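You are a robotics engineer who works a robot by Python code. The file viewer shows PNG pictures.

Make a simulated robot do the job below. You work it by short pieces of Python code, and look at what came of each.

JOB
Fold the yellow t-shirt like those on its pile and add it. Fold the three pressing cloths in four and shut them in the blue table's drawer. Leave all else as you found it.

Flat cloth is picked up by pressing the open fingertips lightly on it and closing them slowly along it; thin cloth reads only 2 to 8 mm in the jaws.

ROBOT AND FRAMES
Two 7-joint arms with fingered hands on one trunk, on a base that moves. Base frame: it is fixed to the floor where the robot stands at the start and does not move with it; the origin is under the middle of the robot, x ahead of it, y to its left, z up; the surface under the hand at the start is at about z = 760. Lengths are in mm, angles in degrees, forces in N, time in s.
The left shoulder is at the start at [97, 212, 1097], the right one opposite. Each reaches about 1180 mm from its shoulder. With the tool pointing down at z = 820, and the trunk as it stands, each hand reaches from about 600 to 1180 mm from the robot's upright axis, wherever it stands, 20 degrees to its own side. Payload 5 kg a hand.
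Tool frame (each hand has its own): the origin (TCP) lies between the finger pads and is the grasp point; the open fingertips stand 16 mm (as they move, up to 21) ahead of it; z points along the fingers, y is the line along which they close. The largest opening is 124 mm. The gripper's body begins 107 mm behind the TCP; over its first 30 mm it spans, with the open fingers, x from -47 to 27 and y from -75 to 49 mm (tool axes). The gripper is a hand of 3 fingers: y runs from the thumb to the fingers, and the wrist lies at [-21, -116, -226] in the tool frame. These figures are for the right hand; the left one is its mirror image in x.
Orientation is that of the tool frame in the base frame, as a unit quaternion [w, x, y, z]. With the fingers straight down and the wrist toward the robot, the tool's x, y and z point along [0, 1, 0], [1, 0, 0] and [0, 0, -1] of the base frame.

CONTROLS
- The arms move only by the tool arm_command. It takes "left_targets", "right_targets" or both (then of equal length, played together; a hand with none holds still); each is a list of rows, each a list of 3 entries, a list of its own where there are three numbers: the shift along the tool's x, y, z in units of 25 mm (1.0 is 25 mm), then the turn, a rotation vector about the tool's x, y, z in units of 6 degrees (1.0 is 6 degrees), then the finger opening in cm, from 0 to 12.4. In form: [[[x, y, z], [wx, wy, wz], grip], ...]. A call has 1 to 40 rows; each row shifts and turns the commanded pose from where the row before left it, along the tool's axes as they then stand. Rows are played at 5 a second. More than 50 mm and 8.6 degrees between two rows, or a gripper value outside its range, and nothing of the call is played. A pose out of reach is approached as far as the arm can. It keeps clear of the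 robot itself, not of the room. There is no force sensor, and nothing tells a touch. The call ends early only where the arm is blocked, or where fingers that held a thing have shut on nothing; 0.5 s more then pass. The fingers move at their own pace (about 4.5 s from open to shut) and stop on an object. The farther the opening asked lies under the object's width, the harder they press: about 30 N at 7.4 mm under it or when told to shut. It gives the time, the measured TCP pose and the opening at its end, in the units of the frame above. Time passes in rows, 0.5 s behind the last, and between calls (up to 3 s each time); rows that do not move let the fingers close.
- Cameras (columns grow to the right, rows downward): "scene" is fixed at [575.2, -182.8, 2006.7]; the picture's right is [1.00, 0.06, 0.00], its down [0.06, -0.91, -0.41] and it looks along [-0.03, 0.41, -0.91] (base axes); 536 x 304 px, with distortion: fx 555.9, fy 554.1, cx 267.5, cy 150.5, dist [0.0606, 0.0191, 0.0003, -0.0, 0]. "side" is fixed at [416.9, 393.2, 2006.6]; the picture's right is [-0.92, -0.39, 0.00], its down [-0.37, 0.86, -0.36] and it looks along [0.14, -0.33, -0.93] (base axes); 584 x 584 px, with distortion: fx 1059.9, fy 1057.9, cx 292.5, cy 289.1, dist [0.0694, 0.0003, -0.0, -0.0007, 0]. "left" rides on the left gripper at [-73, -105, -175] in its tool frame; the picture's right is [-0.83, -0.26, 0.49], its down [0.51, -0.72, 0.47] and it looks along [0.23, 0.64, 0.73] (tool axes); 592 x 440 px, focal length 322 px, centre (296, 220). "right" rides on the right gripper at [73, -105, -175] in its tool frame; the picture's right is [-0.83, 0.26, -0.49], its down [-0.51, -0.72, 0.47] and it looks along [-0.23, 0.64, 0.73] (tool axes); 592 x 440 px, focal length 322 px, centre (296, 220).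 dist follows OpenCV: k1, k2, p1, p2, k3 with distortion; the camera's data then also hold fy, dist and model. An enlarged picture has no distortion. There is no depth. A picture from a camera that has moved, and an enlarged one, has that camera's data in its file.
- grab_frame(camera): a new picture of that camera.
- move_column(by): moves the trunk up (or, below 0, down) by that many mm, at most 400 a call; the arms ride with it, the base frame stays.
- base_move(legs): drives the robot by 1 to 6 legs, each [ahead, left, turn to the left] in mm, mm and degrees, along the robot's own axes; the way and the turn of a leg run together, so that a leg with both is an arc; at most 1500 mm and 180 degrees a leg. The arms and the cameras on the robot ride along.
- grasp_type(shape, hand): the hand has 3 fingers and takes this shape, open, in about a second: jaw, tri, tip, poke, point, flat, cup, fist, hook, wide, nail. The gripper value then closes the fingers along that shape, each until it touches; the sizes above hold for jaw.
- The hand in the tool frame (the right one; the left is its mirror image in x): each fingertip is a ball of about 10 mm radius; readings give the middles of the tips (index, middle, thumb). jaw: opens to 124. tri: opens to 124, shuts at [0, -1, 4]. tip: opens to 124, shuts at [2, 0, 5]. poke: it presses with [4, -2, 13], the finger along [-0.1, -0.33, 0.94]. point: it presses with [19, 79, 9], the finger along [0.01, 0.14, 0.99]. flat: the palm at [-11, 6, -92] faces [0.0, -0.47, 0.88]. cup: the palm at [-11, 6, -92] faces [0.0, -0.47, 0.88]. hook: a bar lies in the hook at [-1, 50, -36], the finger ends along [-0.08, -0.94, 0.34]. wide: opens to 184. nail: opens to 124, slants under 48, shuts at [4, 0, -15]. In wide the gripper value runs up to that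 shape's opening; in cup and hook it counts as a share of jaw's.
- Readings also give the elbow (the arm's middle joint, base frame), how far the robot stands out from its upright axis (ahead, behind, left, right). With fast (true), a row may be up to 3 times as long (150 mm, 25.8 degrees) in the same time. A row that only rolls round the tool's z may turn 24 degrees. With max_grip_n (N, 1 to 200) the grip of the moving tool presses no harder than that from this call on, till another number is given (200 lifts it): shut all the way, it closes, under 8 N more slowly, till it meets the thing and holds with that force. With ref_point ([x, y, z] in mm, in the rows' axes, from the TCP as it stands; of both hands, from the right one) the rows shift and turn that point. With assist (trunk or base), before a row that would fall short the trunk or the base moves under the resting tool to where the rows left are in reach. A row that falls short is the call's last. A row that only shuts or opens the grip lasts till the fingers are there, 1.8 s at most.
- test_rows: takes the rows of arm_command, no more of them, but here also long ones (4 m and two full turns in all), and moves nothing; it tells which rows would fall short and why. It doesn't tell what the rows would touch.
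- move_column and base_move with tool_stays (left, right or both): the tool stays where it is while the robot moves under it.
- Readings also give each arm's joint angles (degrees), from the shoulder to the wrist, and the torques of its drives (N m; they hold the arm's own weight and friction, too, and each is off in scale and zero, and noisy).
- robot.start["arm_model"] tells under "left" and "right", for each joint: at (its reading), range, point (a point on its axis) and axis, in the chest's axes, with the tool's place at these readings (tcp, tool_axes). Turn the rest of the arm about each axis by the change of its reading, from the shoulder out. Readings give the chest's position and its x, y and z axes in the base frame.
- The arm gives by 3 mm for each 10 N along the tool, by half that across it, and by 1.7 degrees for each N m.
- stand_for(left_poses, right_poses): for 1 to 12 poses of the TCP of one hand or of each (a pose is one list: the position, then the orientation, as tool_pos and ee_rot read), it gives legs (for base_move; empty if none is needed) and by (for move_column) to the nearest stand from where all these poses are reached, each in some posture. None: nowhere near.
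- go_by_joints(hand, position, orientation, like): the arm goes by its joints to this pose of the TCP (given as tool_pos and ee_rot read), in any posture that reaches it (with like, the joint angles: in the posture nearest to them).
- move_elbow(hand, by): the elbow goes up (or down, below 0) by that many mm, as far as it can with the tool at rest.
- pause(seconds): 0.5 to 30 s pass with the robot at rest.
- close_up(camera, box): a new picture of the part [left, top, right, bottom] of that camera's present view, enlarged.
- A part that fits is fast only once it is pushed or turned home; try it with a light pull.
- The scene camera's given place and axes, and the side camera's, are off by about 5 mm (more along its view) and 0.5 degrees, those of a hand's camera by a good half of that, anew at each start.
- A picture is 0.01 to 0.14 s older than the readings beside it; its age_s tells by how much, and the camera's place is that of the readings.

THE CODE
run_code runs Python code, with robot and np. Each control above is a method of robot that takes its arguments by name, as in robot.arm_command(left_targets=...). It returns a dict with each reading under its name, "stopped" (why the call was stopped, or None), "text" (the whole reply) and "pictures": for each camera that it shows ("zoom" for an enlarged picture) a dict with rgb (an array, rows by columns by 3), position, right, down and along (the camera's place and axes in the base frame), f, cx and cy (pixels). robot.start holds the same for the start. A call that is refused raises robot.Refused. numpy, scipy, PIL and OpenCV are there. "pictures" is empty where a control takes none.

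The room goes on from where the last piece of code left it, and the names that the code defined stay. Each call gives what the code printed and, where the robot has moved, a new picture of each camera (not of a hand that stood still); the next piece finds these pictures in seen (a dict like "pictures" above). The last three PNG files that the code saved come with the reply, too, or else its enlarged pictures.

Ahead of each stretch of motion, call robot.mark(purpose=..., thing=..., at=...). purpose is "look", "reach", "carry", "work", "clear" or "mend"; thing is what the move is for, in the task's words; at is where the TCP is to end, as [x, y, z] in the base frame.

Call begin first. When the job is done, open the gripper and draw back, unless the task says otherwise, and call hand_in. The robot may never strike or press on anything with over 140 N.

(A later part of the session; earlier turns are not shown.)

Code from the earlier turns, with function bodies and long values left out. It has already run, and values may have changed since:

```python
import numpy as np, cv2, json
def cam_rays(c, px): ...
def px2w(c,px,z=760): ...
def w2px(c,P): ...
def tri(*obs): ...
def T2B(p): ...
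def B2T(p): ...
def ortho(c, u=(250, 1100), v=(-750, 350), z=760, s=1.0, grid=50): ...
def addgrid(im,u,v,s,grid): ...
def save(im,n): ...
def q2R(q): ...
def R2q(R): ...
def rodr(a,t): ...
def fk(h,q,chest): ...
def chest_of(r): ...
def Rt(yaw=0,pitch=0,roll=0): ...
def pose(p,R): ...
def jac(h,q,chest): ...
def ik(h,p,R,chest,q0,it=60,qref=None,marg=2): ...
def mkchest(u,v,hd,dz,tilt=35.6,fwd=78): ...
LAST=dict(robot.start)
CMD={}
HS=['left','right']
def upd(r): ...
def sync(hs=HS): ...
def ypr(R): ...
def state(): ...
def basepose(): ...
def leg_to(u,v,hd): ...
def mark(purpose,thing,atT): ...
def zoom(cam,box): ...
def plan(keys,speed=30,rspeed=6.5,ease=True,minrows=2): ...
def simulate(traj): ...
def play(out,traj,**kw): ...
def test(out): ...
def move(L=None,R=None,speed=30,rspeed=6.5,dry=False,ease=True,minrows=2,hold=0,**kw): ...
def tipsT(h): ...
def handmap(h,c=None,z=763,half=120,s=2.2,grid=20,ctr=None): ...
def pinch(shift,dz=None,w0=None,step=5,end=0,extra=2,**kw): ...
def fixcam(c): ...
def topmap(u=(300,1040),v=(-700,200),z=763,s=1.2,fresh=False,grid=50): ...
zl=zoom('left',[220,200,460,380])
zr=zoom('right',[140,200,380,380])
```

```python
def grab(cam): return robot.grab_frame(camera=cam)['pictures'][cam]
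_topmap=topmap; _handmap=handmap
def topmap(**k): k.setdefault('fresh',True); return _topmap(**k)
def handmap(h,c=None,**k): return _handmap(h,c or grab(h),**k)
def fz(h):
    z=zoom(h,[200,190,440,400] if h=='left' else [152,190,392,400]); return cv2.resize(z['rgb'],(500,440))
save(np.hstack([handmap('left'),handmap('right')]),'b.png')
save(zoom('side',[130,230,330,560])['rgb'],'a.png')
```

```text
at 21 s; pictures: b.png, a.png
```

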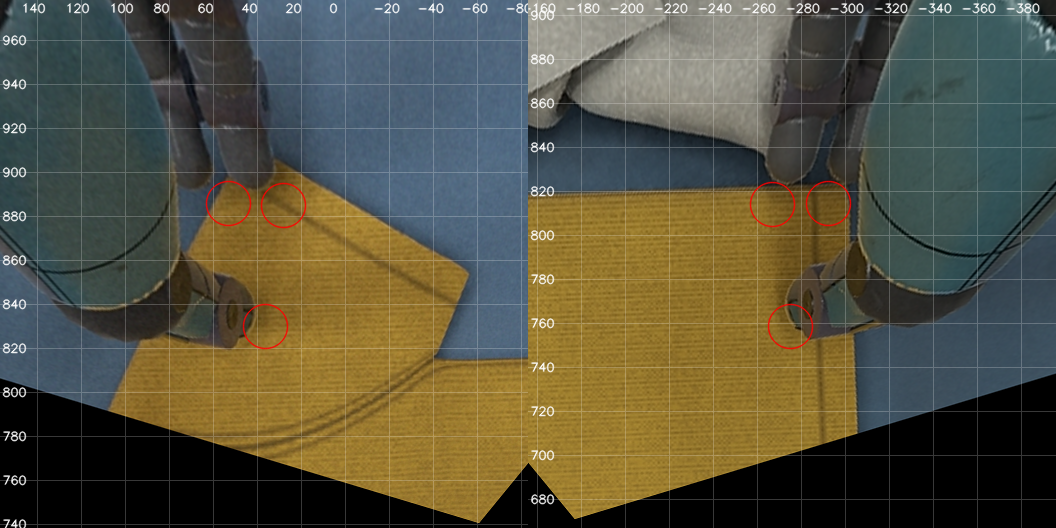

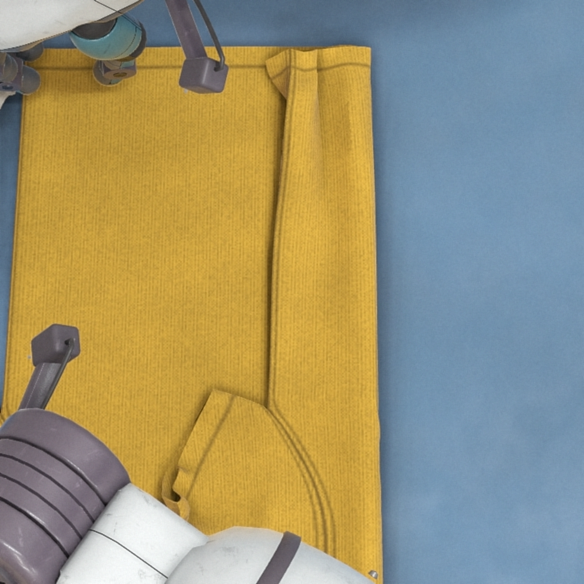

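```python
mark('reach','yellow t-shirt',[860,33,776])
move(L=[([860,33,776],(0,1),36)],R=[([789,-277,773],(0,1),36)],speed=8)
state()
```

```text
left T [859.5  34.1 781.4] ypr [-0.1  0.8 -0.2] err [-0.5  1.1  5.4] w 35.7 elb [354.8 266.6 960.9] tipz [767.2 766.5 768.4]
    q [ 75.3  20.9 -36.9  65.8  20.  -67.1  34.1] tq [42.3  5.1 10.7  7.8 -0.1  0.5  0.2]
right T [ 788.5 -276.7  774.3] ypr [ 0.1  1.  -0. ] err [-0.5  0.3  1.3] w 33.9 elb [ 245.5 -421.7  961.2] tipz [760.2 759.5 759.9]
    q [ 76.5  17.7 -43.4  66.8  29.2 -62.3  21.5] tq [47.9  2.  10.1 10.9  0.   1.3  0.2]
at 22 s; pictures: scene, right, left, side
```

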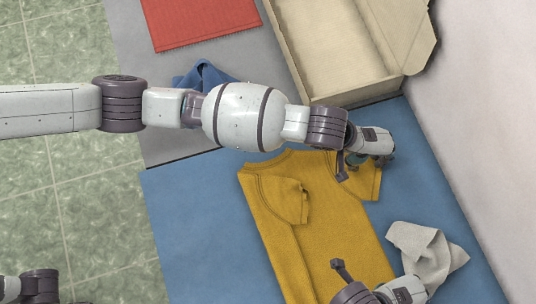

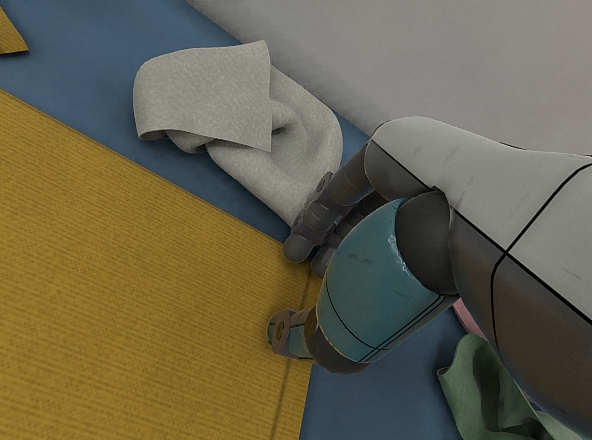

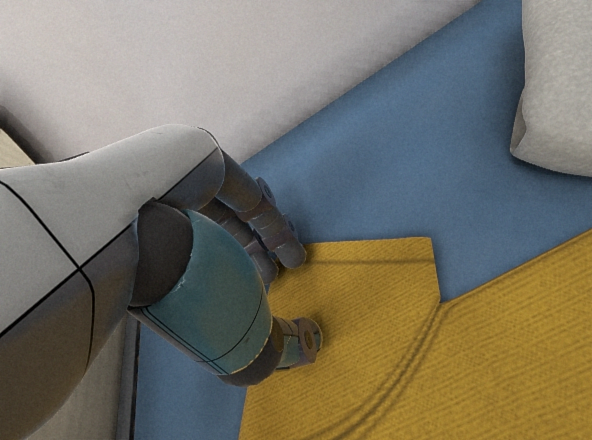

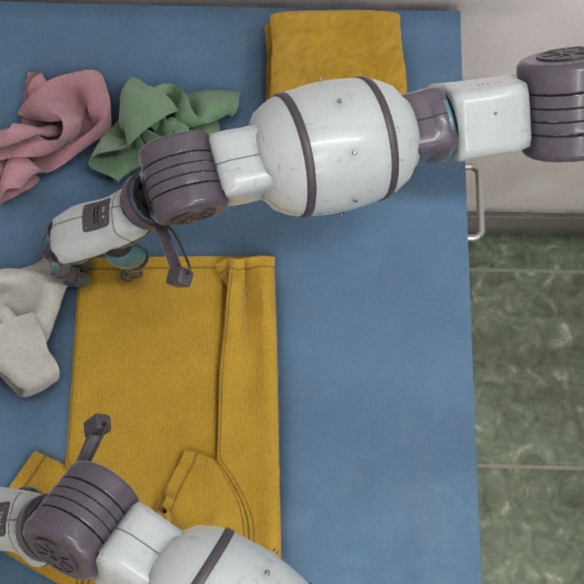

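```python
def pinch(shift,dz=None,step=5,extra=2,lead=1,**kw):
    out={};traj={}
    w0=max(CMD[h][2] for h in shift)*10
    n=int(np.ceil(w0/step))
    for h in shift:
        p,R,g=CMD[h][0].copy(),CMD[h][1],CMD[h][2];rows=[];tr=[];g0=g
        def add(d,g):
            nonlocal p
            rows.append([[float(x) for x in R.T@d/25],[0,0,0],float(g)]);p=p+d;tr.append((p.copy(),R,g))
        y=R[:,1].copy();y[2]=0;y/=np.linalg.norm(y)
        if dz: add(np.array([0,0,-dz.get(h,0)]),g0)
        for i in range(n+lead): add(y*shift[h]/n*(i<n),max(0,g0*(1-max(0,i+1-lead)/n)))
        for i in range(extra): add(np.zeros(3),0)
        out[h]=rows;traj[h]=tr
    return play(out,traj,**kw)
mark('reach','yellow t-shirt',[840,33,779])
pinch({'left':-20,'right':-20},dz={'left':-3,'right':0.5},max_grip_n=15)
state(); print(LAST['left_fingertips'],LAST['right_fingertips'])
save(np.hstack([fz('left'),fz('right')]),'a.png'); save(topmap(u=(450,950),v=(-400,200),s=1.7),'b.png')
```

```text
left T [839.8  34.  780.1] ypr [-0.   0.8 -0.2] err [-0.2  1.   1.1] w 11.1 elb [342.5 279.1 949.2] tipz [766.2 766.6 768.9]
    q [ 73.   22.2 -36.6  70.6  19.4 -69.1  35.6] tq [46.6  6.9 12.9  9.3 -0.6  0.9  0.2]
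right T [ 769.3 -277.3  772.9] ypr [0.1 1.  0.1] err [ 0.3 -0.3  0.4] w 5.4 elb [ 230.6 -435.2  953.2] tipz [758.9 760.4 761.3]
    q [ 74.8  19.8 -44.   71.4  29.1 -63.5  23.4] tq [46.   3.5 10.5 10.5 -0.2  1.   0.1]
[[-7.8, 13.8, 4.1], [15.5, 10.9, 3.6], [-0.9, -7.1, 1.1]] [[8.4, 10.5, 4.2], [-16.3, 8.7, 2.6], [0.5, -5.0, 1.5]]
at 26 s; pictures: scene, right, left, side, a.png, b.png
```

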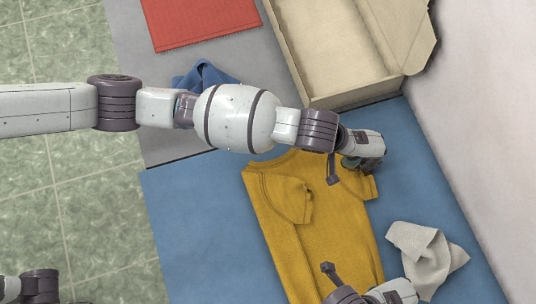

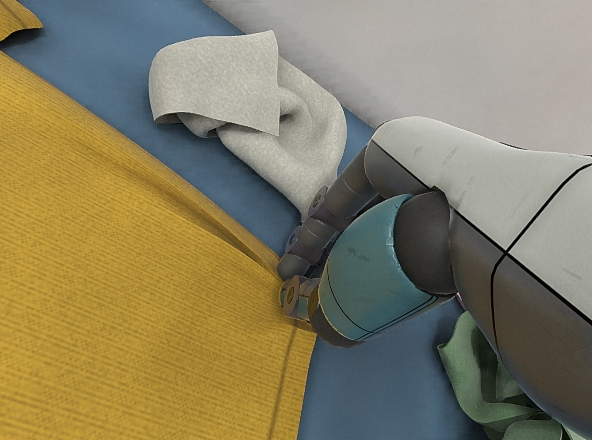

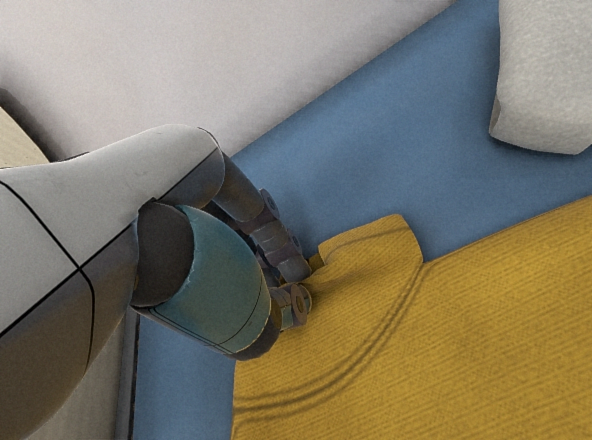

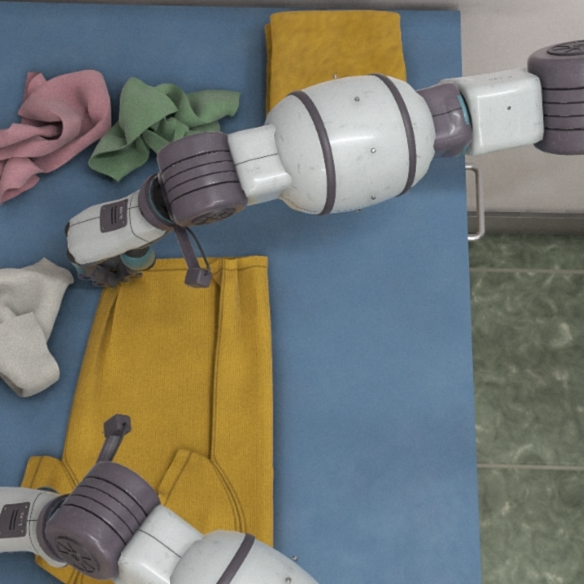

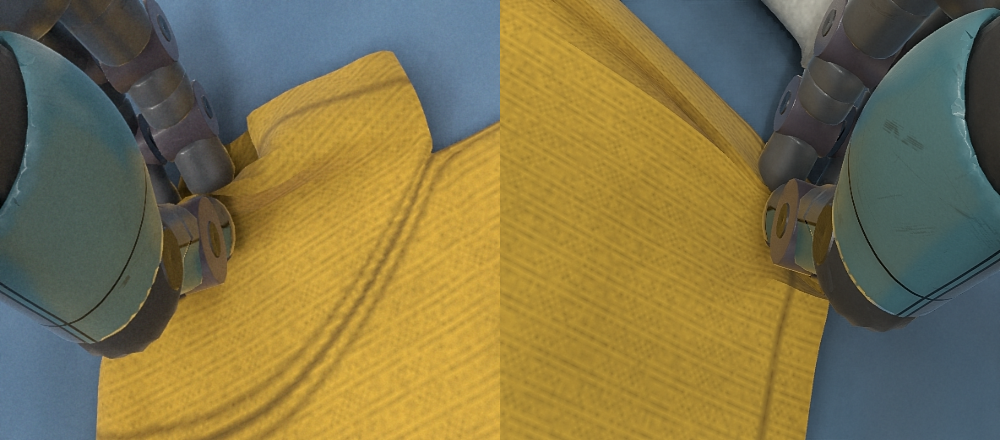

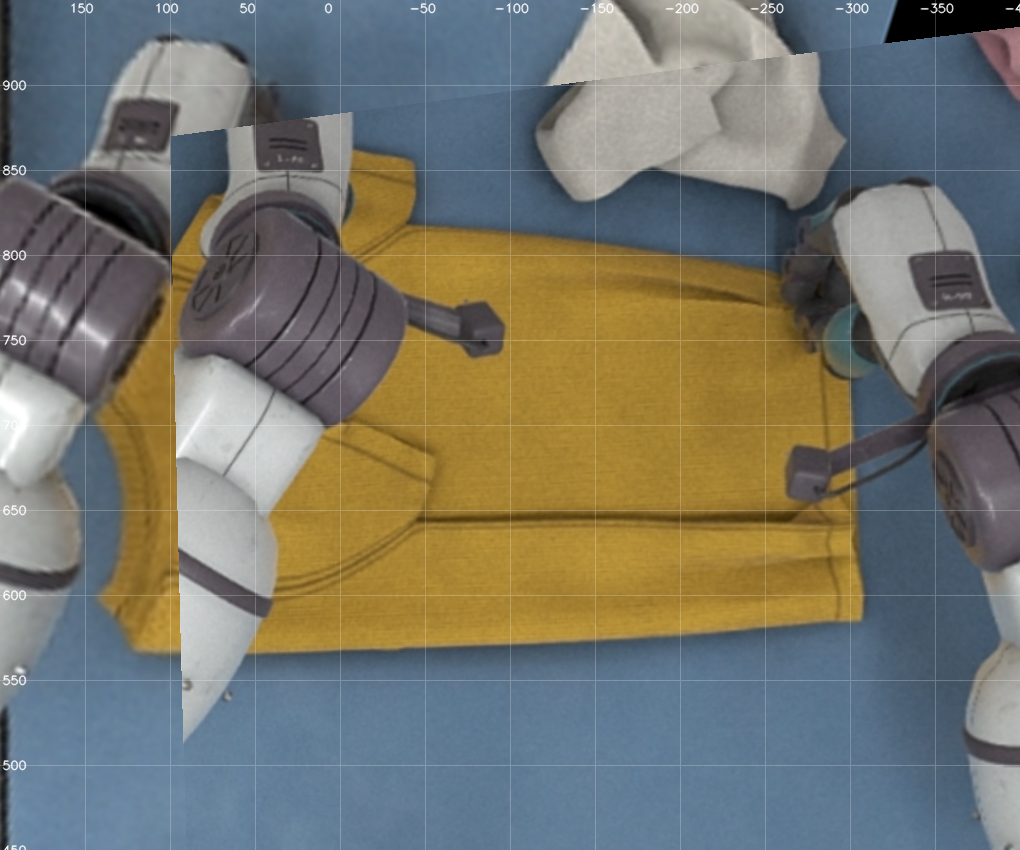

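```python
mark('work','yellow t-shirt',[650,32,802])
move(L=[([835,33,815],(0,1),0),([800,33,855],(0,5),0),([745,33,868],(0,12),0),([688,32,850],(0,20),0),([650,32,802],(0,28),0)],
     R=[([768,-278,785],(0,1),0),([763,-279,797],(0,5),0),([752,-279,803],(0,12),0),([739,-279,802],(0,20),0),([727,-279,794],(0,28),0)],speed=20)
state()
save(np.hstack([fz('left'),fz('right')]),'a.png'); save(topmap(u=(450,950),v=(-400,200),s=1.7),'b.png')
```

```text
left T [649.9  32.8 802.5] ypr [ 0.2 28.   0.1] err [-0.1  0.8  0.5] w 11.1 elb [177.1 398.7 866.1] tipz [795.4 794.5 789.8]
    q [ 46.2  34.2 -38.4 113.3 -14.7 -67.1  60.6] tq [28.4 10.9 14.2  9.6 -1.1  1.   0.2]
right T [ 727.  -279.1  794. ] ypr [ 0.2 28.2  0.1] err [ 0.  -0.1  0. ] w 3.6 elb [ 113.4 -472.4  881. ] tipz [783.9 785.3 780.8]
    q [ 57.8  26.7 -38.6  92.2   4.6 -43.6  38. ] tq [37.9  6.4 11.6 12.2 -0.6  1.9  0.1]
at 29 s; pictures: scene, right, left, side, a.png, b.png
```

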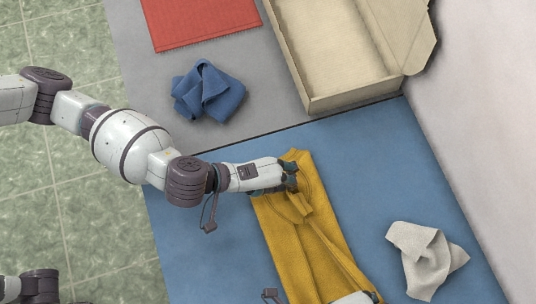

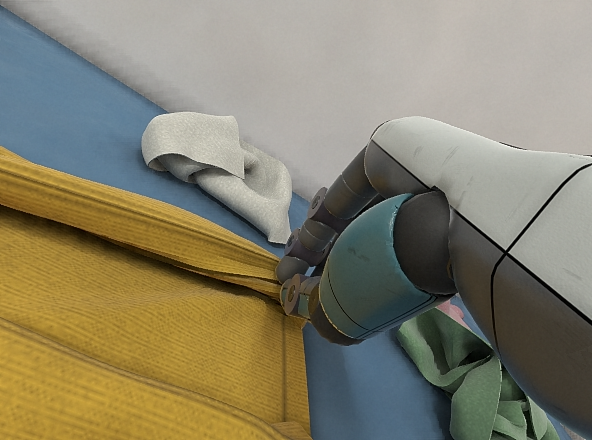

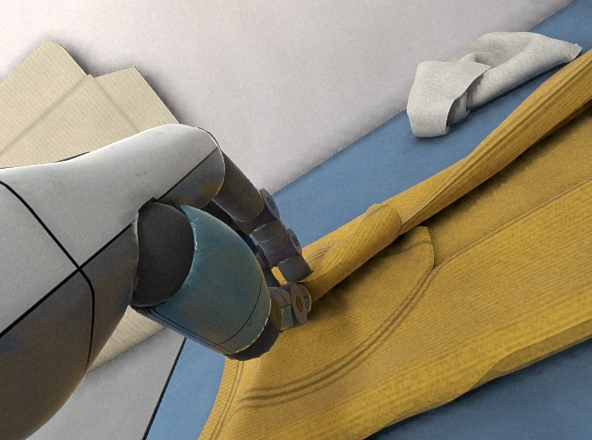

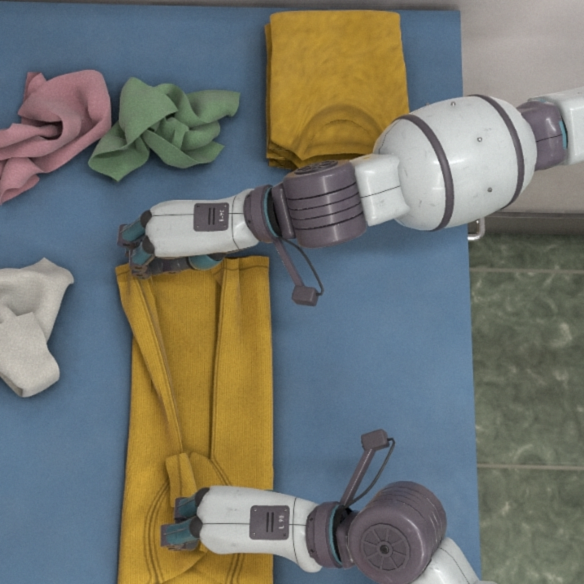

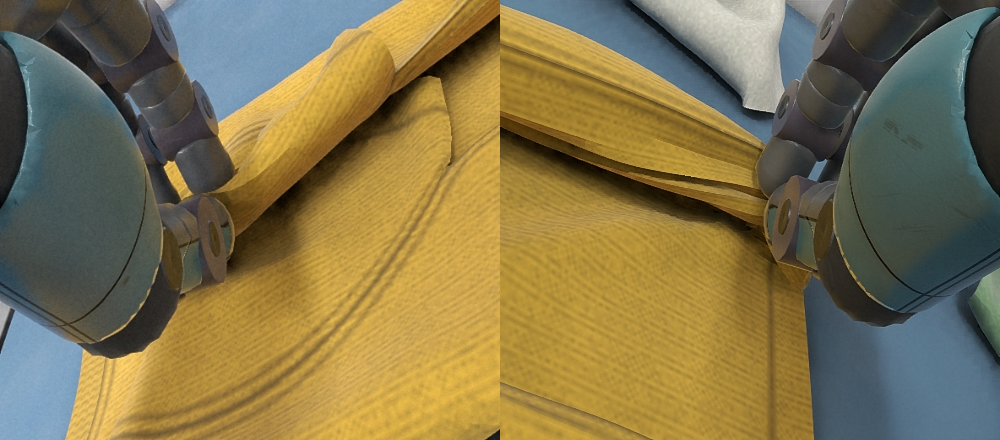

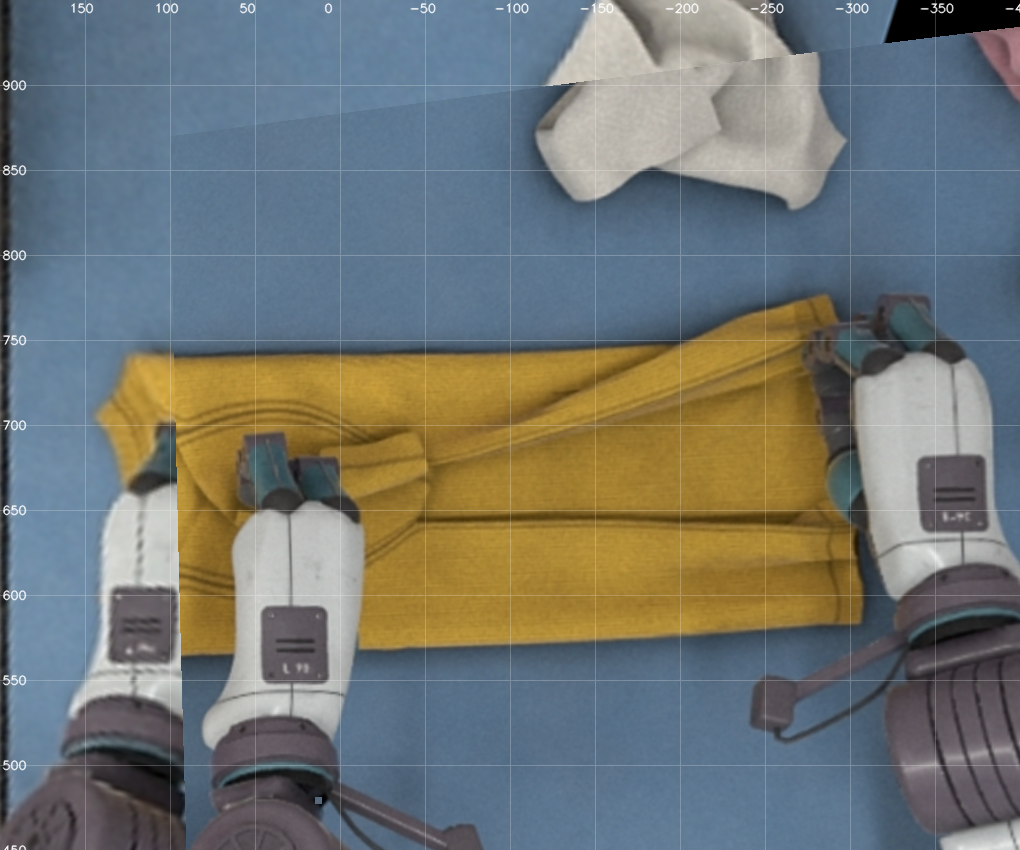

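```python
mark('work','yellow t-shirt',[698,-280,793])
move(L=[([648,32,799],(0,30),0),([628,32,796],(0,18),24)],R=[([713,-280,793],(0,38),0),([697,-280,791],(0,24),24)],speed=[7,5],rspeed=4)
state()
save(np.hstack([fz('left'),fz('right')]),'a.png'); save(topmap(u=(450,950),v=(-400,200),s=1.7),'b.png')
```

```text
left T [628.1  32.1 796.2] ypr [ 0.2 18.2 -0. ] err [0.1 0.1 0.2] w 25.5 elb [191.2 399.5 874. ] tipz [788.6 788.4 775.9]
    q [ 48.3  34.6 -38.1 114.7  -3.6 -74.5  56.4] tq [29.2  9.6 14.2  9.6 -1.1  1.2  0.2]
right T [ 696.1 -279.9  791.1] ypr [ 0.4 24.3 -0.1] err [-0.9  0.1  0.1] w 25.8 elb [ 100.8 -487.8  884.8] tipz [786.1 786.2 769.3]
    q [ 57.   29.1 -39.3  96.5   7.9 -48.8  37.5] tq [37.5  6.8 12.2 11.6 -0.5  1.9  0.2]
at 32 s; pictures: scene, right, left, side, a.png, b.png
```

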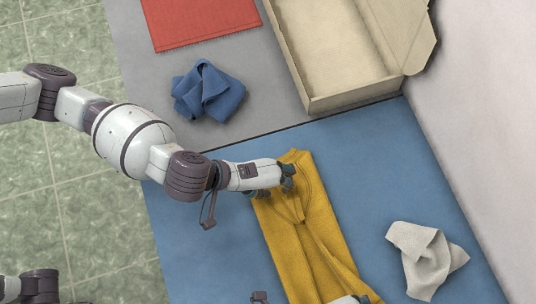

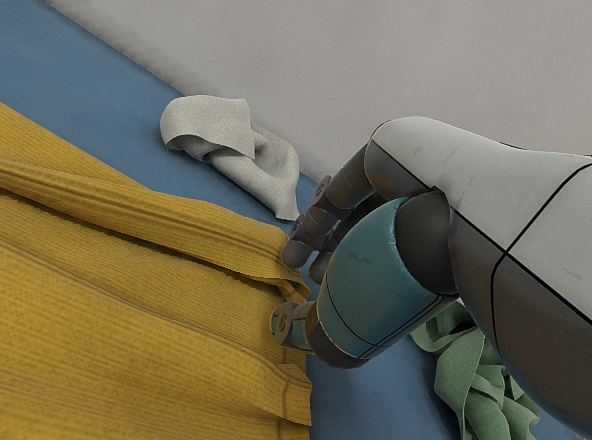

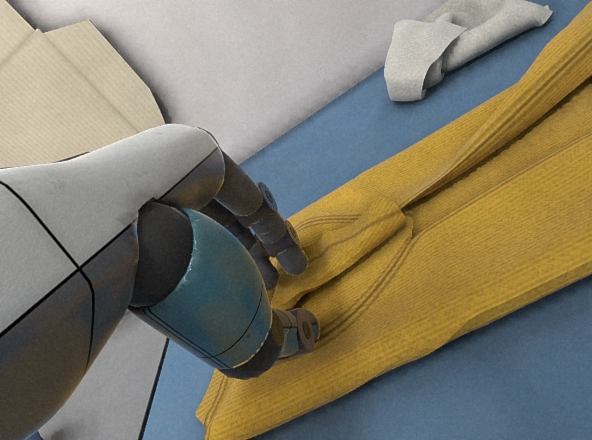

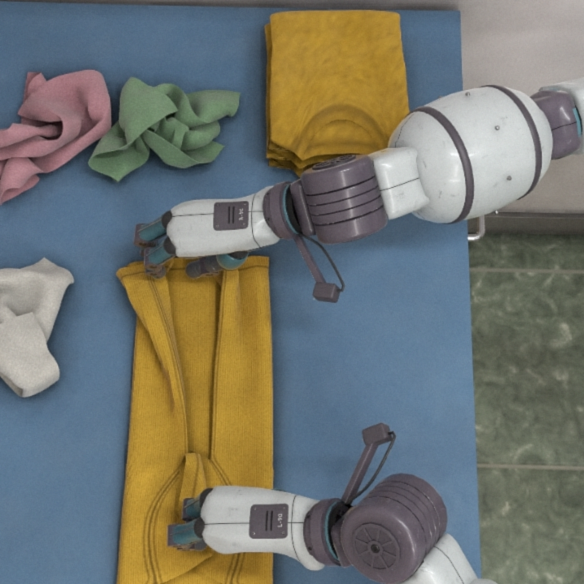

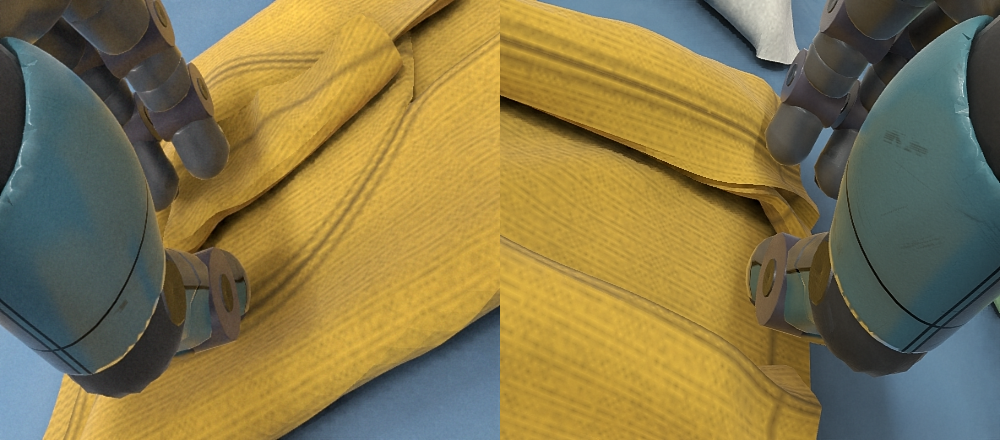

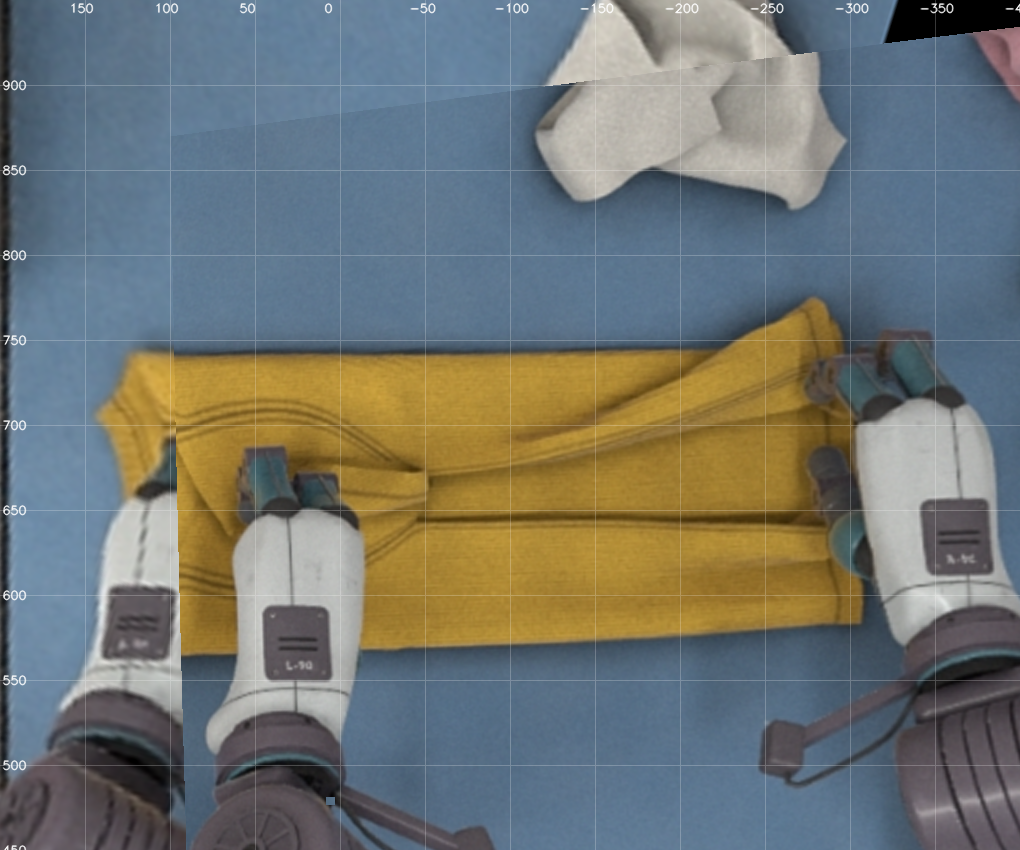

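```python
za=zoom('side',[90,230,250,390]); zb=zoom('right',[170,170,350,330]); zc=zoom('scene',[300,220,420,304])
save(za['rgb'],'a.png');save(zb['rgb'],'b.png');save(zc['rgb'],'c.png')
```

```text
at 32 s; pictures: a.png, b.png, c.png
```

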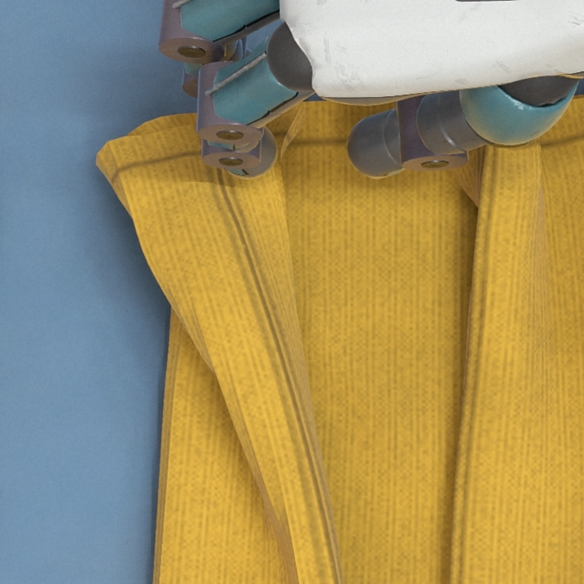

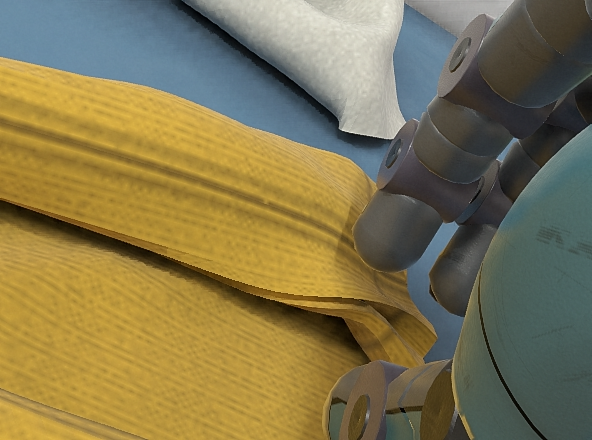

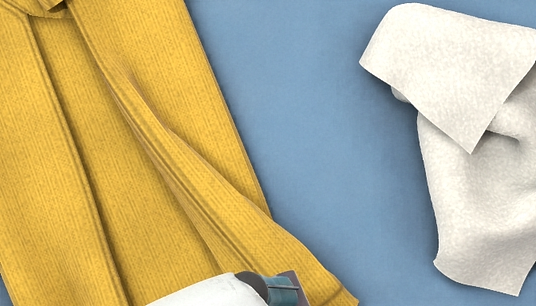

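```python
mark('mend','yellow t-shirt',[630,-262,810])
move(L=[([640,25,822],(0,5),55),([664,18,824],(0,-12),55),([668,16,805],(0,-15),55),([636,16,805],(0,-15),55),([618,16,809],(0,-15),55),([598,16,812],(0,-15),55),([566,16,811],(0,-15),55)],
     R=[([712,-275,822],(0,8),55),([760,-265,822],(0,-16),55),([765,-262,790],(0,-22),55),([737,-262,791],(0,-22),55),([717,-262,801],(0,-22),55),([682,-262,810],(0,-22),55),([632,-262,808],(0,-22),55)],speed=[22,22,14,13,13,13,13])
state()
save(np.hstack([fz('left'),fz('right')]),'a.png'); save(topmap(u=(450,950),v=(-400,200),s=1.7),'b.png')
```

```text
left T [566.8  17.  811.3] ypr [  0.1 -15.   -0. ] err [0.8 1.  0.3] w 53.7 elb [251.4 353.1 889. ] tipz [786.9 787.4 808.7]
    q [  57.5   29.5  -33.7  110.4   26.9 -101.9   48. ] tq [35.   8.  13.4  9.3 -0.5  0.7  0.1]
right T [ 631.8 -261.8  808.5] ypr [  0.2 -21.9  -0.1] err [-0.2  0.2  0.5] w 53.7 elb [ 217.3 -463.1  957. ] tipz [780.  780.6 810.7]
    q [ 74.5  23.5 -43.6  84.5  40.2 -93.2  26.8] tq [46.5  2.8 12.1 10.   0.1  0.8  0.1]
at 36 s; pictures: scene, right, left, side, a.png, b.png
```

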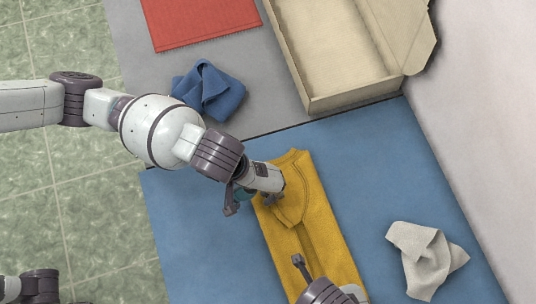

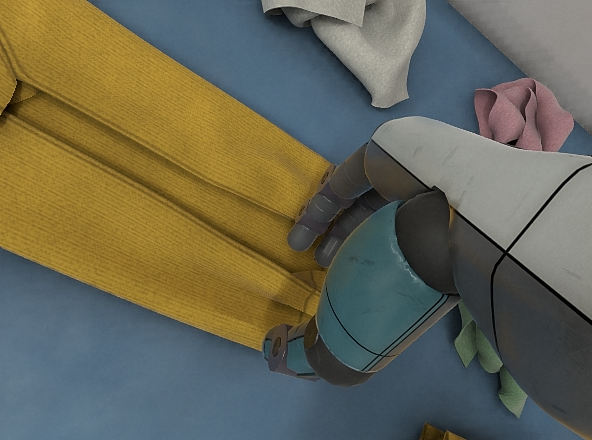

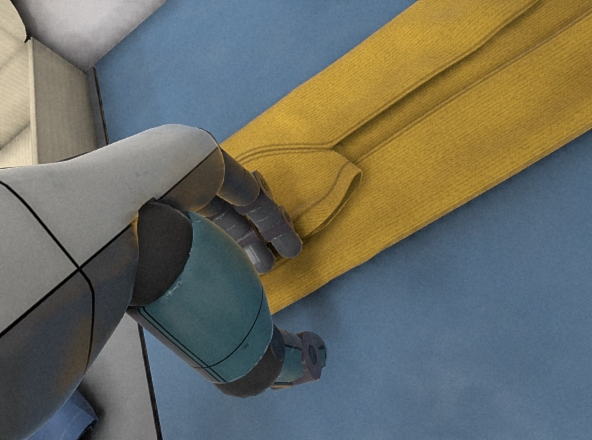

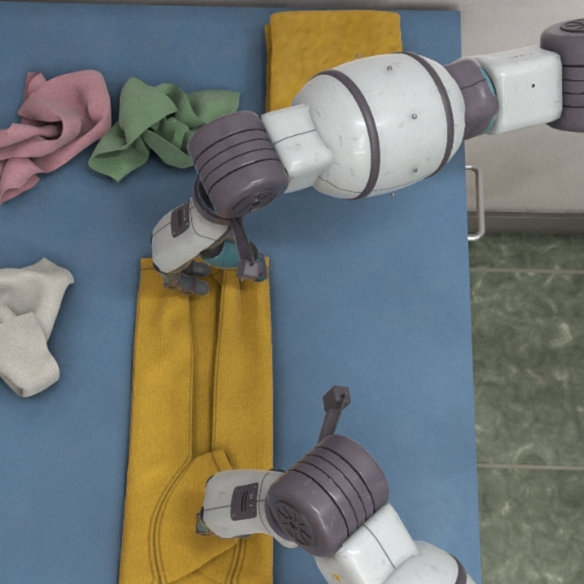

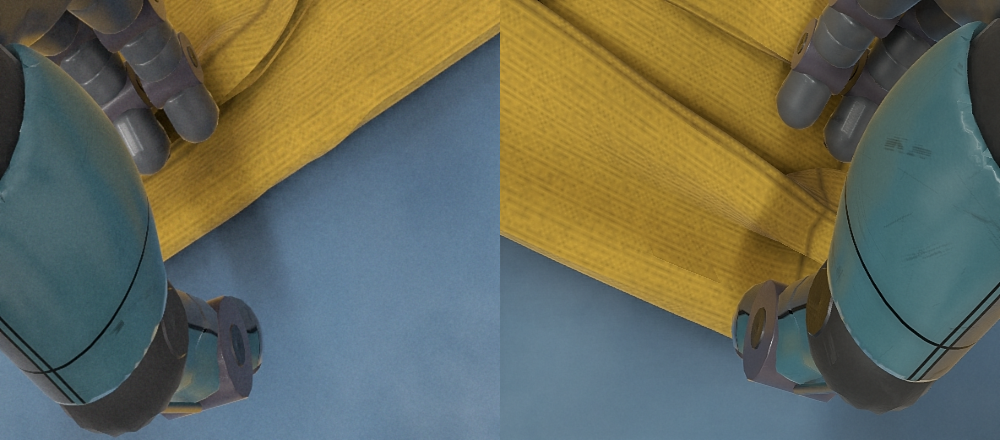

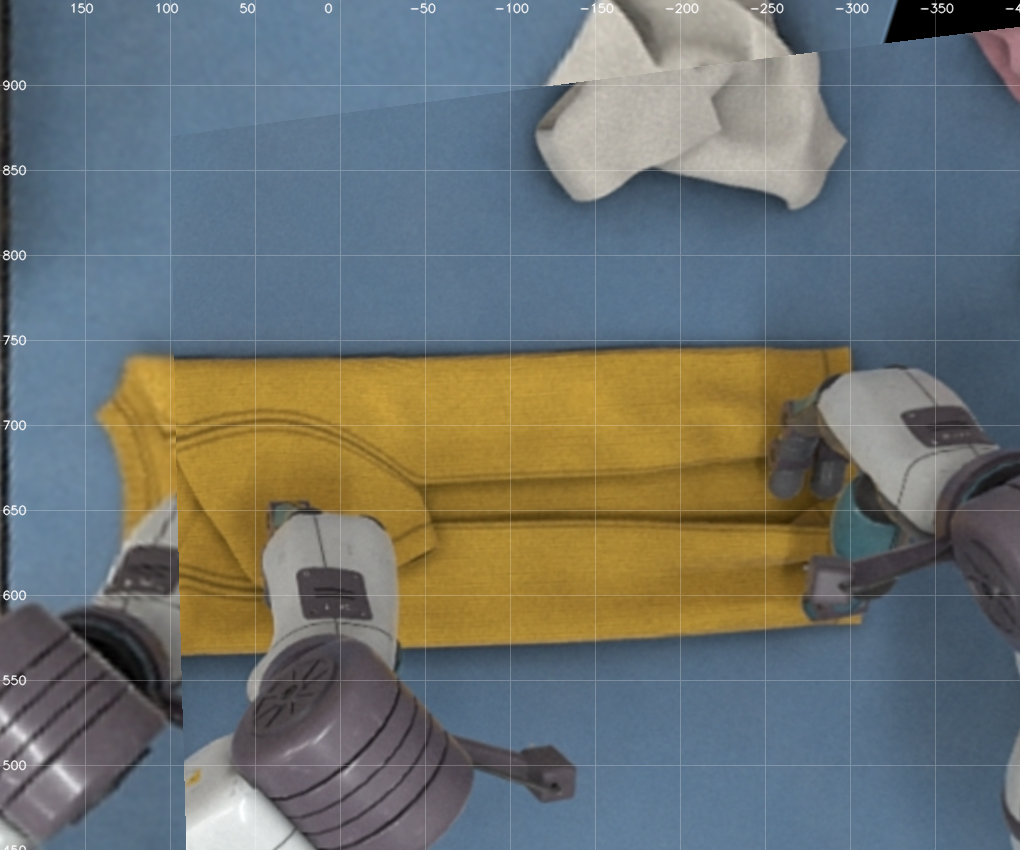

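```python
mark('reach','yellow t-shirt',[603,-272,797])
Lk=[([570,5,850],(-12,-8),36),([590,-130,870],(-55,0),36),([602,-255,835],(-86,1),36),([603,-273,797],(-90,1),36)]
Rk=[([650,-275,850],(12,-12),36),([715,-300,870],(55,0),36),([725,-280,835],(86,1),36),([725,-270,795],(90,1),36)]
move(L=Lk,R=Rk,speed=[25,35,35,18],rspeed=7.5,dry=True)
```

```text
sim left 18 rows maxerr 0.3 elbow min [253.1 188.2 892.5] end [352.5 188.2 944.5] q [ 75.5  12.  -49.8  77.7  64.7 -72.1 -36.2]
 sim right 18 rows maxerr 0.2 elbow min [ 203.5 -500.3  960. ] end [ 303.9 -403.8 1037.6] q [ 88.2  14.4 -43.7  41.6  81.7 -87.6 -85.5]
every row is in reach
left fingertips at the last pose, as now bent (base frame): [[668.0, -67.0, 792.0], [690.0, -58.0, 792.0], [648.0, 6.0, 793.0]]
right fingertips at the last pose, as now bent (base frame): [[751.0, 48.0, 791.0], [774.0, 57.0, 791.0], [788.0, -18.0, 791.0]]
at 36 s; pictures: scene, side
```

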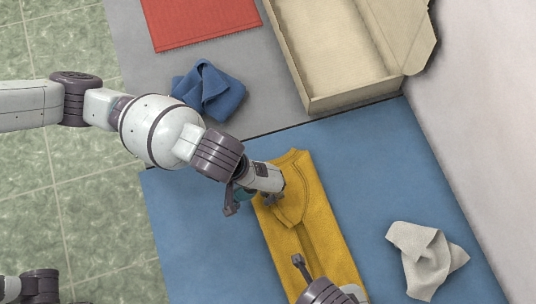

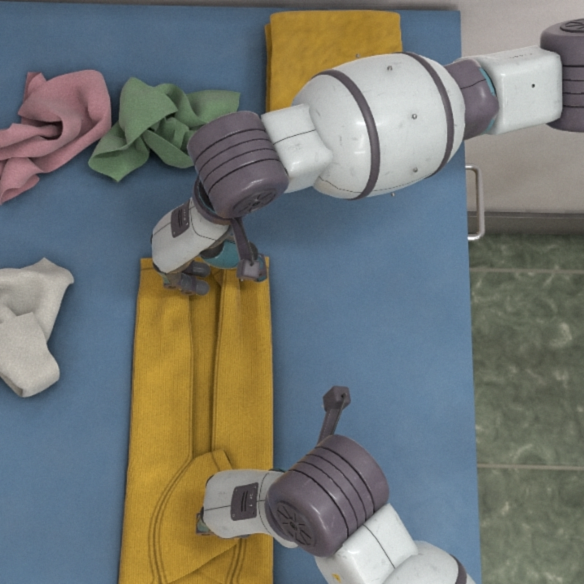

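```python
mark('reach','yellow t-shirt',[603,-272,797])
move(L=Lk,R=Rk,speed=[25,35,35,18],rspeed=7.5)
state()
save(np.hstack([handmap('left',z=766),handmap('right',z=763)]),'b.png'); save(topmap(u=(450,950),v=(-400,200),s=1.7),'a.png')
```

```text
left T [ 603.6 -272.3  796.8] ypr [-89.7   0.9  -0.1] err [ 0.6  0.7 -0.2] w 35.1 elb [351.2 187.3 944. ] tipz [782.  782.2 782. ]
    q [ 75.2  11.9 -49.3  77.6  64.3 -72.4 -36.2] tq [45.7 -0.2 13.8  9.7  0.6  1.1  0.3]
right T [ 724.8 -269.9  795.4] ypr [89.9  0.9 -0.1] err [-0.2  0.1  0.4] w 34.5 elb [ 303.2 -401.6 1035.1] tipz [780.9 780.7 780.7]
    q [ 87.6  14.1 -42.1  41.8  80.1 -88.  -85.4] tq [53.5  1.6  7.8 10.2  1.4  0.2  0.1]
at 40 s; pictures: scene, right, left, side, b.png, a.png
```

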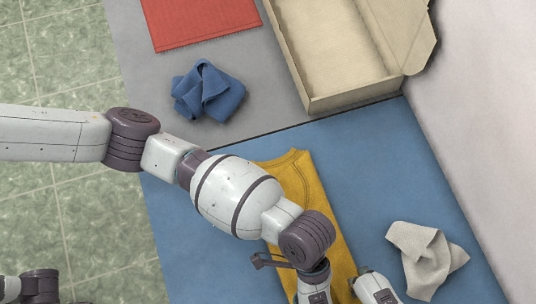

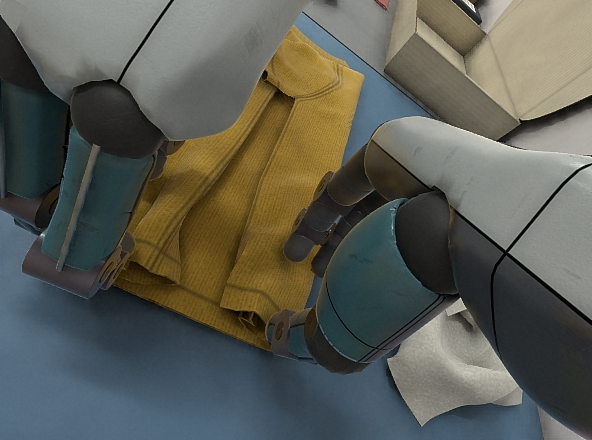

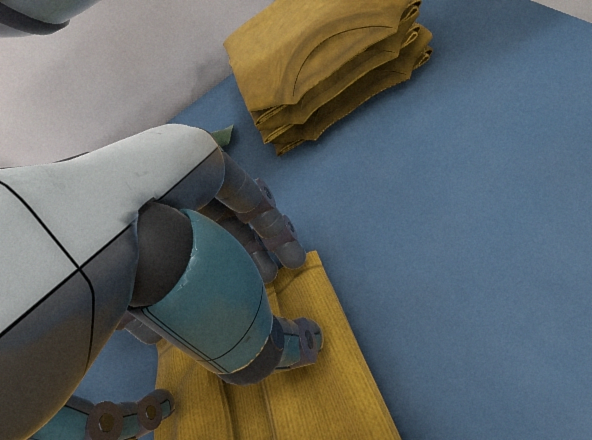

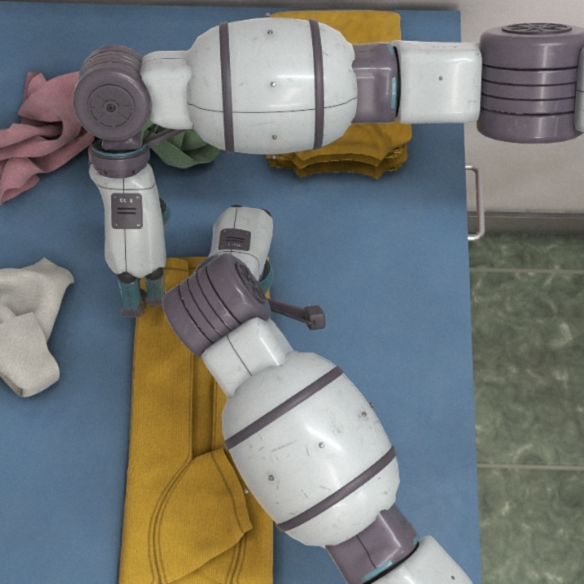

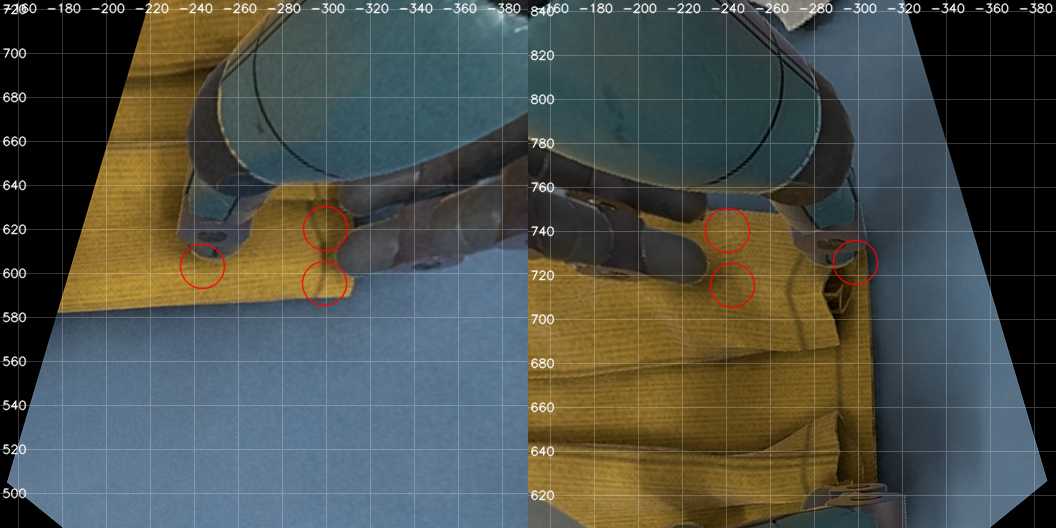

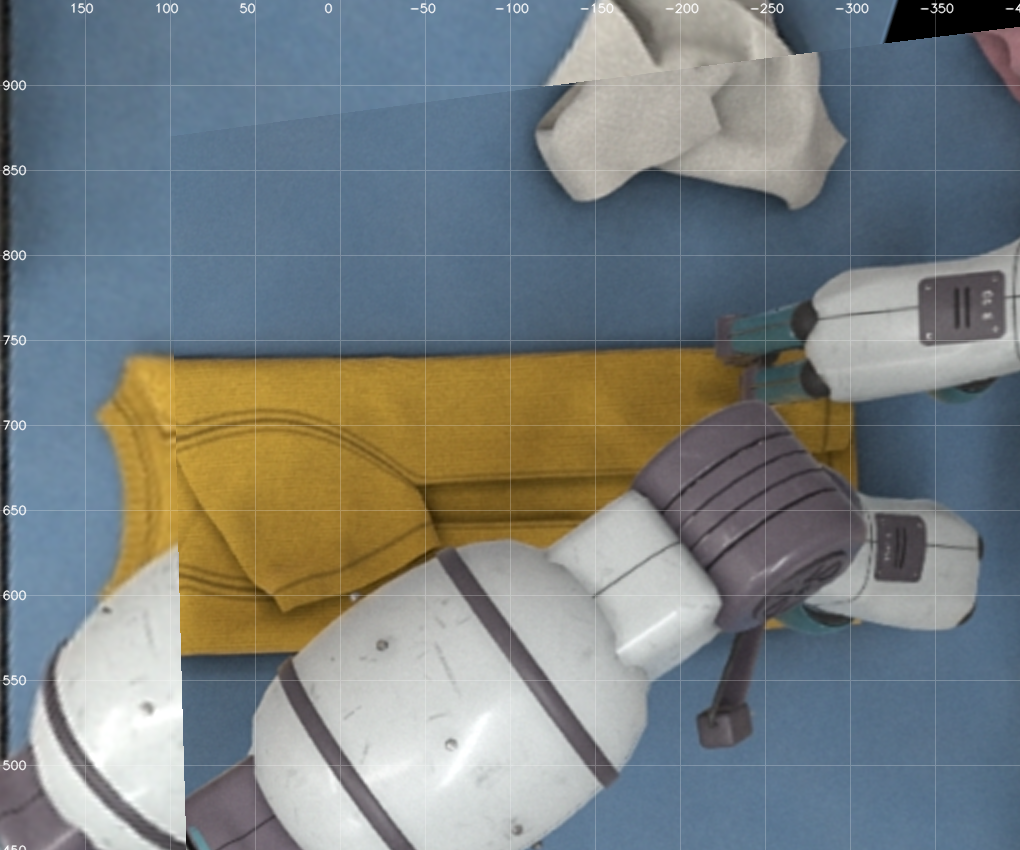

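```python
def give(h): return LAST[h+'_tool_pos'][2]-CMD[h][0][2]
mark('reach','yellow t-shirt',[605,-252,778])
move(L=[([604,-274,777],(-90,0.5),36)],R=[([724,-268,773],(90,0.5),36)],speed=8)
state()
dz={h:float(np.clip(2.8-give(h),-5,3)) for h in HS}; print(dz)
pinch({'left':-22,'right':19},dz=dz,max_grip_n=15)
state(); print(LAST['left_fingertips'],LAST['right_fingertips'])
save(np.hstack([fz('left'),fz('right')]),'a.png'); save(topmap(u=(450,950),v=(-400,200),s=1.7),'b.png')
```

```text
left T [ 604.5 -273.5  782.5] ypr [-89.7   0.7   0.5] err [0.5 0.5 5.5] w 35.4 elb [347.3 183.6 939.9] tipz [767.6 768.9 767.9]
    q [ 74.6  11.4 -49.8  76.3  63.6 -71.3 -37.2] tq [37.3  1.6  9.7  7.1 -0.1  0.1  0.1]
right T [ 723.4 -267.6  776.4] ypr [89.9  0.6 -0.1] err [-0.6  0.4  3.4] w 34.8 elb [ 303.8 -394.3 1031.3] tipz [761.7 761.9 761.9]
    q [ 87.2  13.2 -42.3  39.7  79.4 -86.9 -86.9] tq [48.7  2.   6.   8.2  0.7 -0.1  0.2]
{'left': -2.7, 'right': -0.5999999999999774}
left T [ 604.2 -252.3  781.5] ypr [-89.7   0.6   0.2] err [ 0.2 -0.3  1.8] w 13.8 elb [344.2 202.1 935.9] tipz [768.  769.  770.6]
    q [ 73.7  13.5 -49.   78.3  64.4 -71.9 -37.6] tq [41.5  1.7 13.1  8.4  0.5  0.2  0.3]
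right T [ 723.6 -248.9  775.9] ypr [89.9  0.5  0. ] err [-0.4  0.1  2.3] w 7.8 elb [ 304.  -391.  1029.1] tipz [762.5 761.9 764.2]
    q [ 87.1  12.9 -44.2  41.3  80.6 -85.8 -85. ] tq [50.3  0.6  7.3  8.8  1.   0.3  0.1]
[[-9.1, 14.0, 3.6], [15.7, 13.3, 2.7], [-1.4, -8.1, 0.8]] [[8.2, 11.3, 3.5], [-15.7, 13.1, 4.1], [0.3, -8.8, 1.6]]
at 45 s; pictures: scene, right, left, side, a.png, b.png
```

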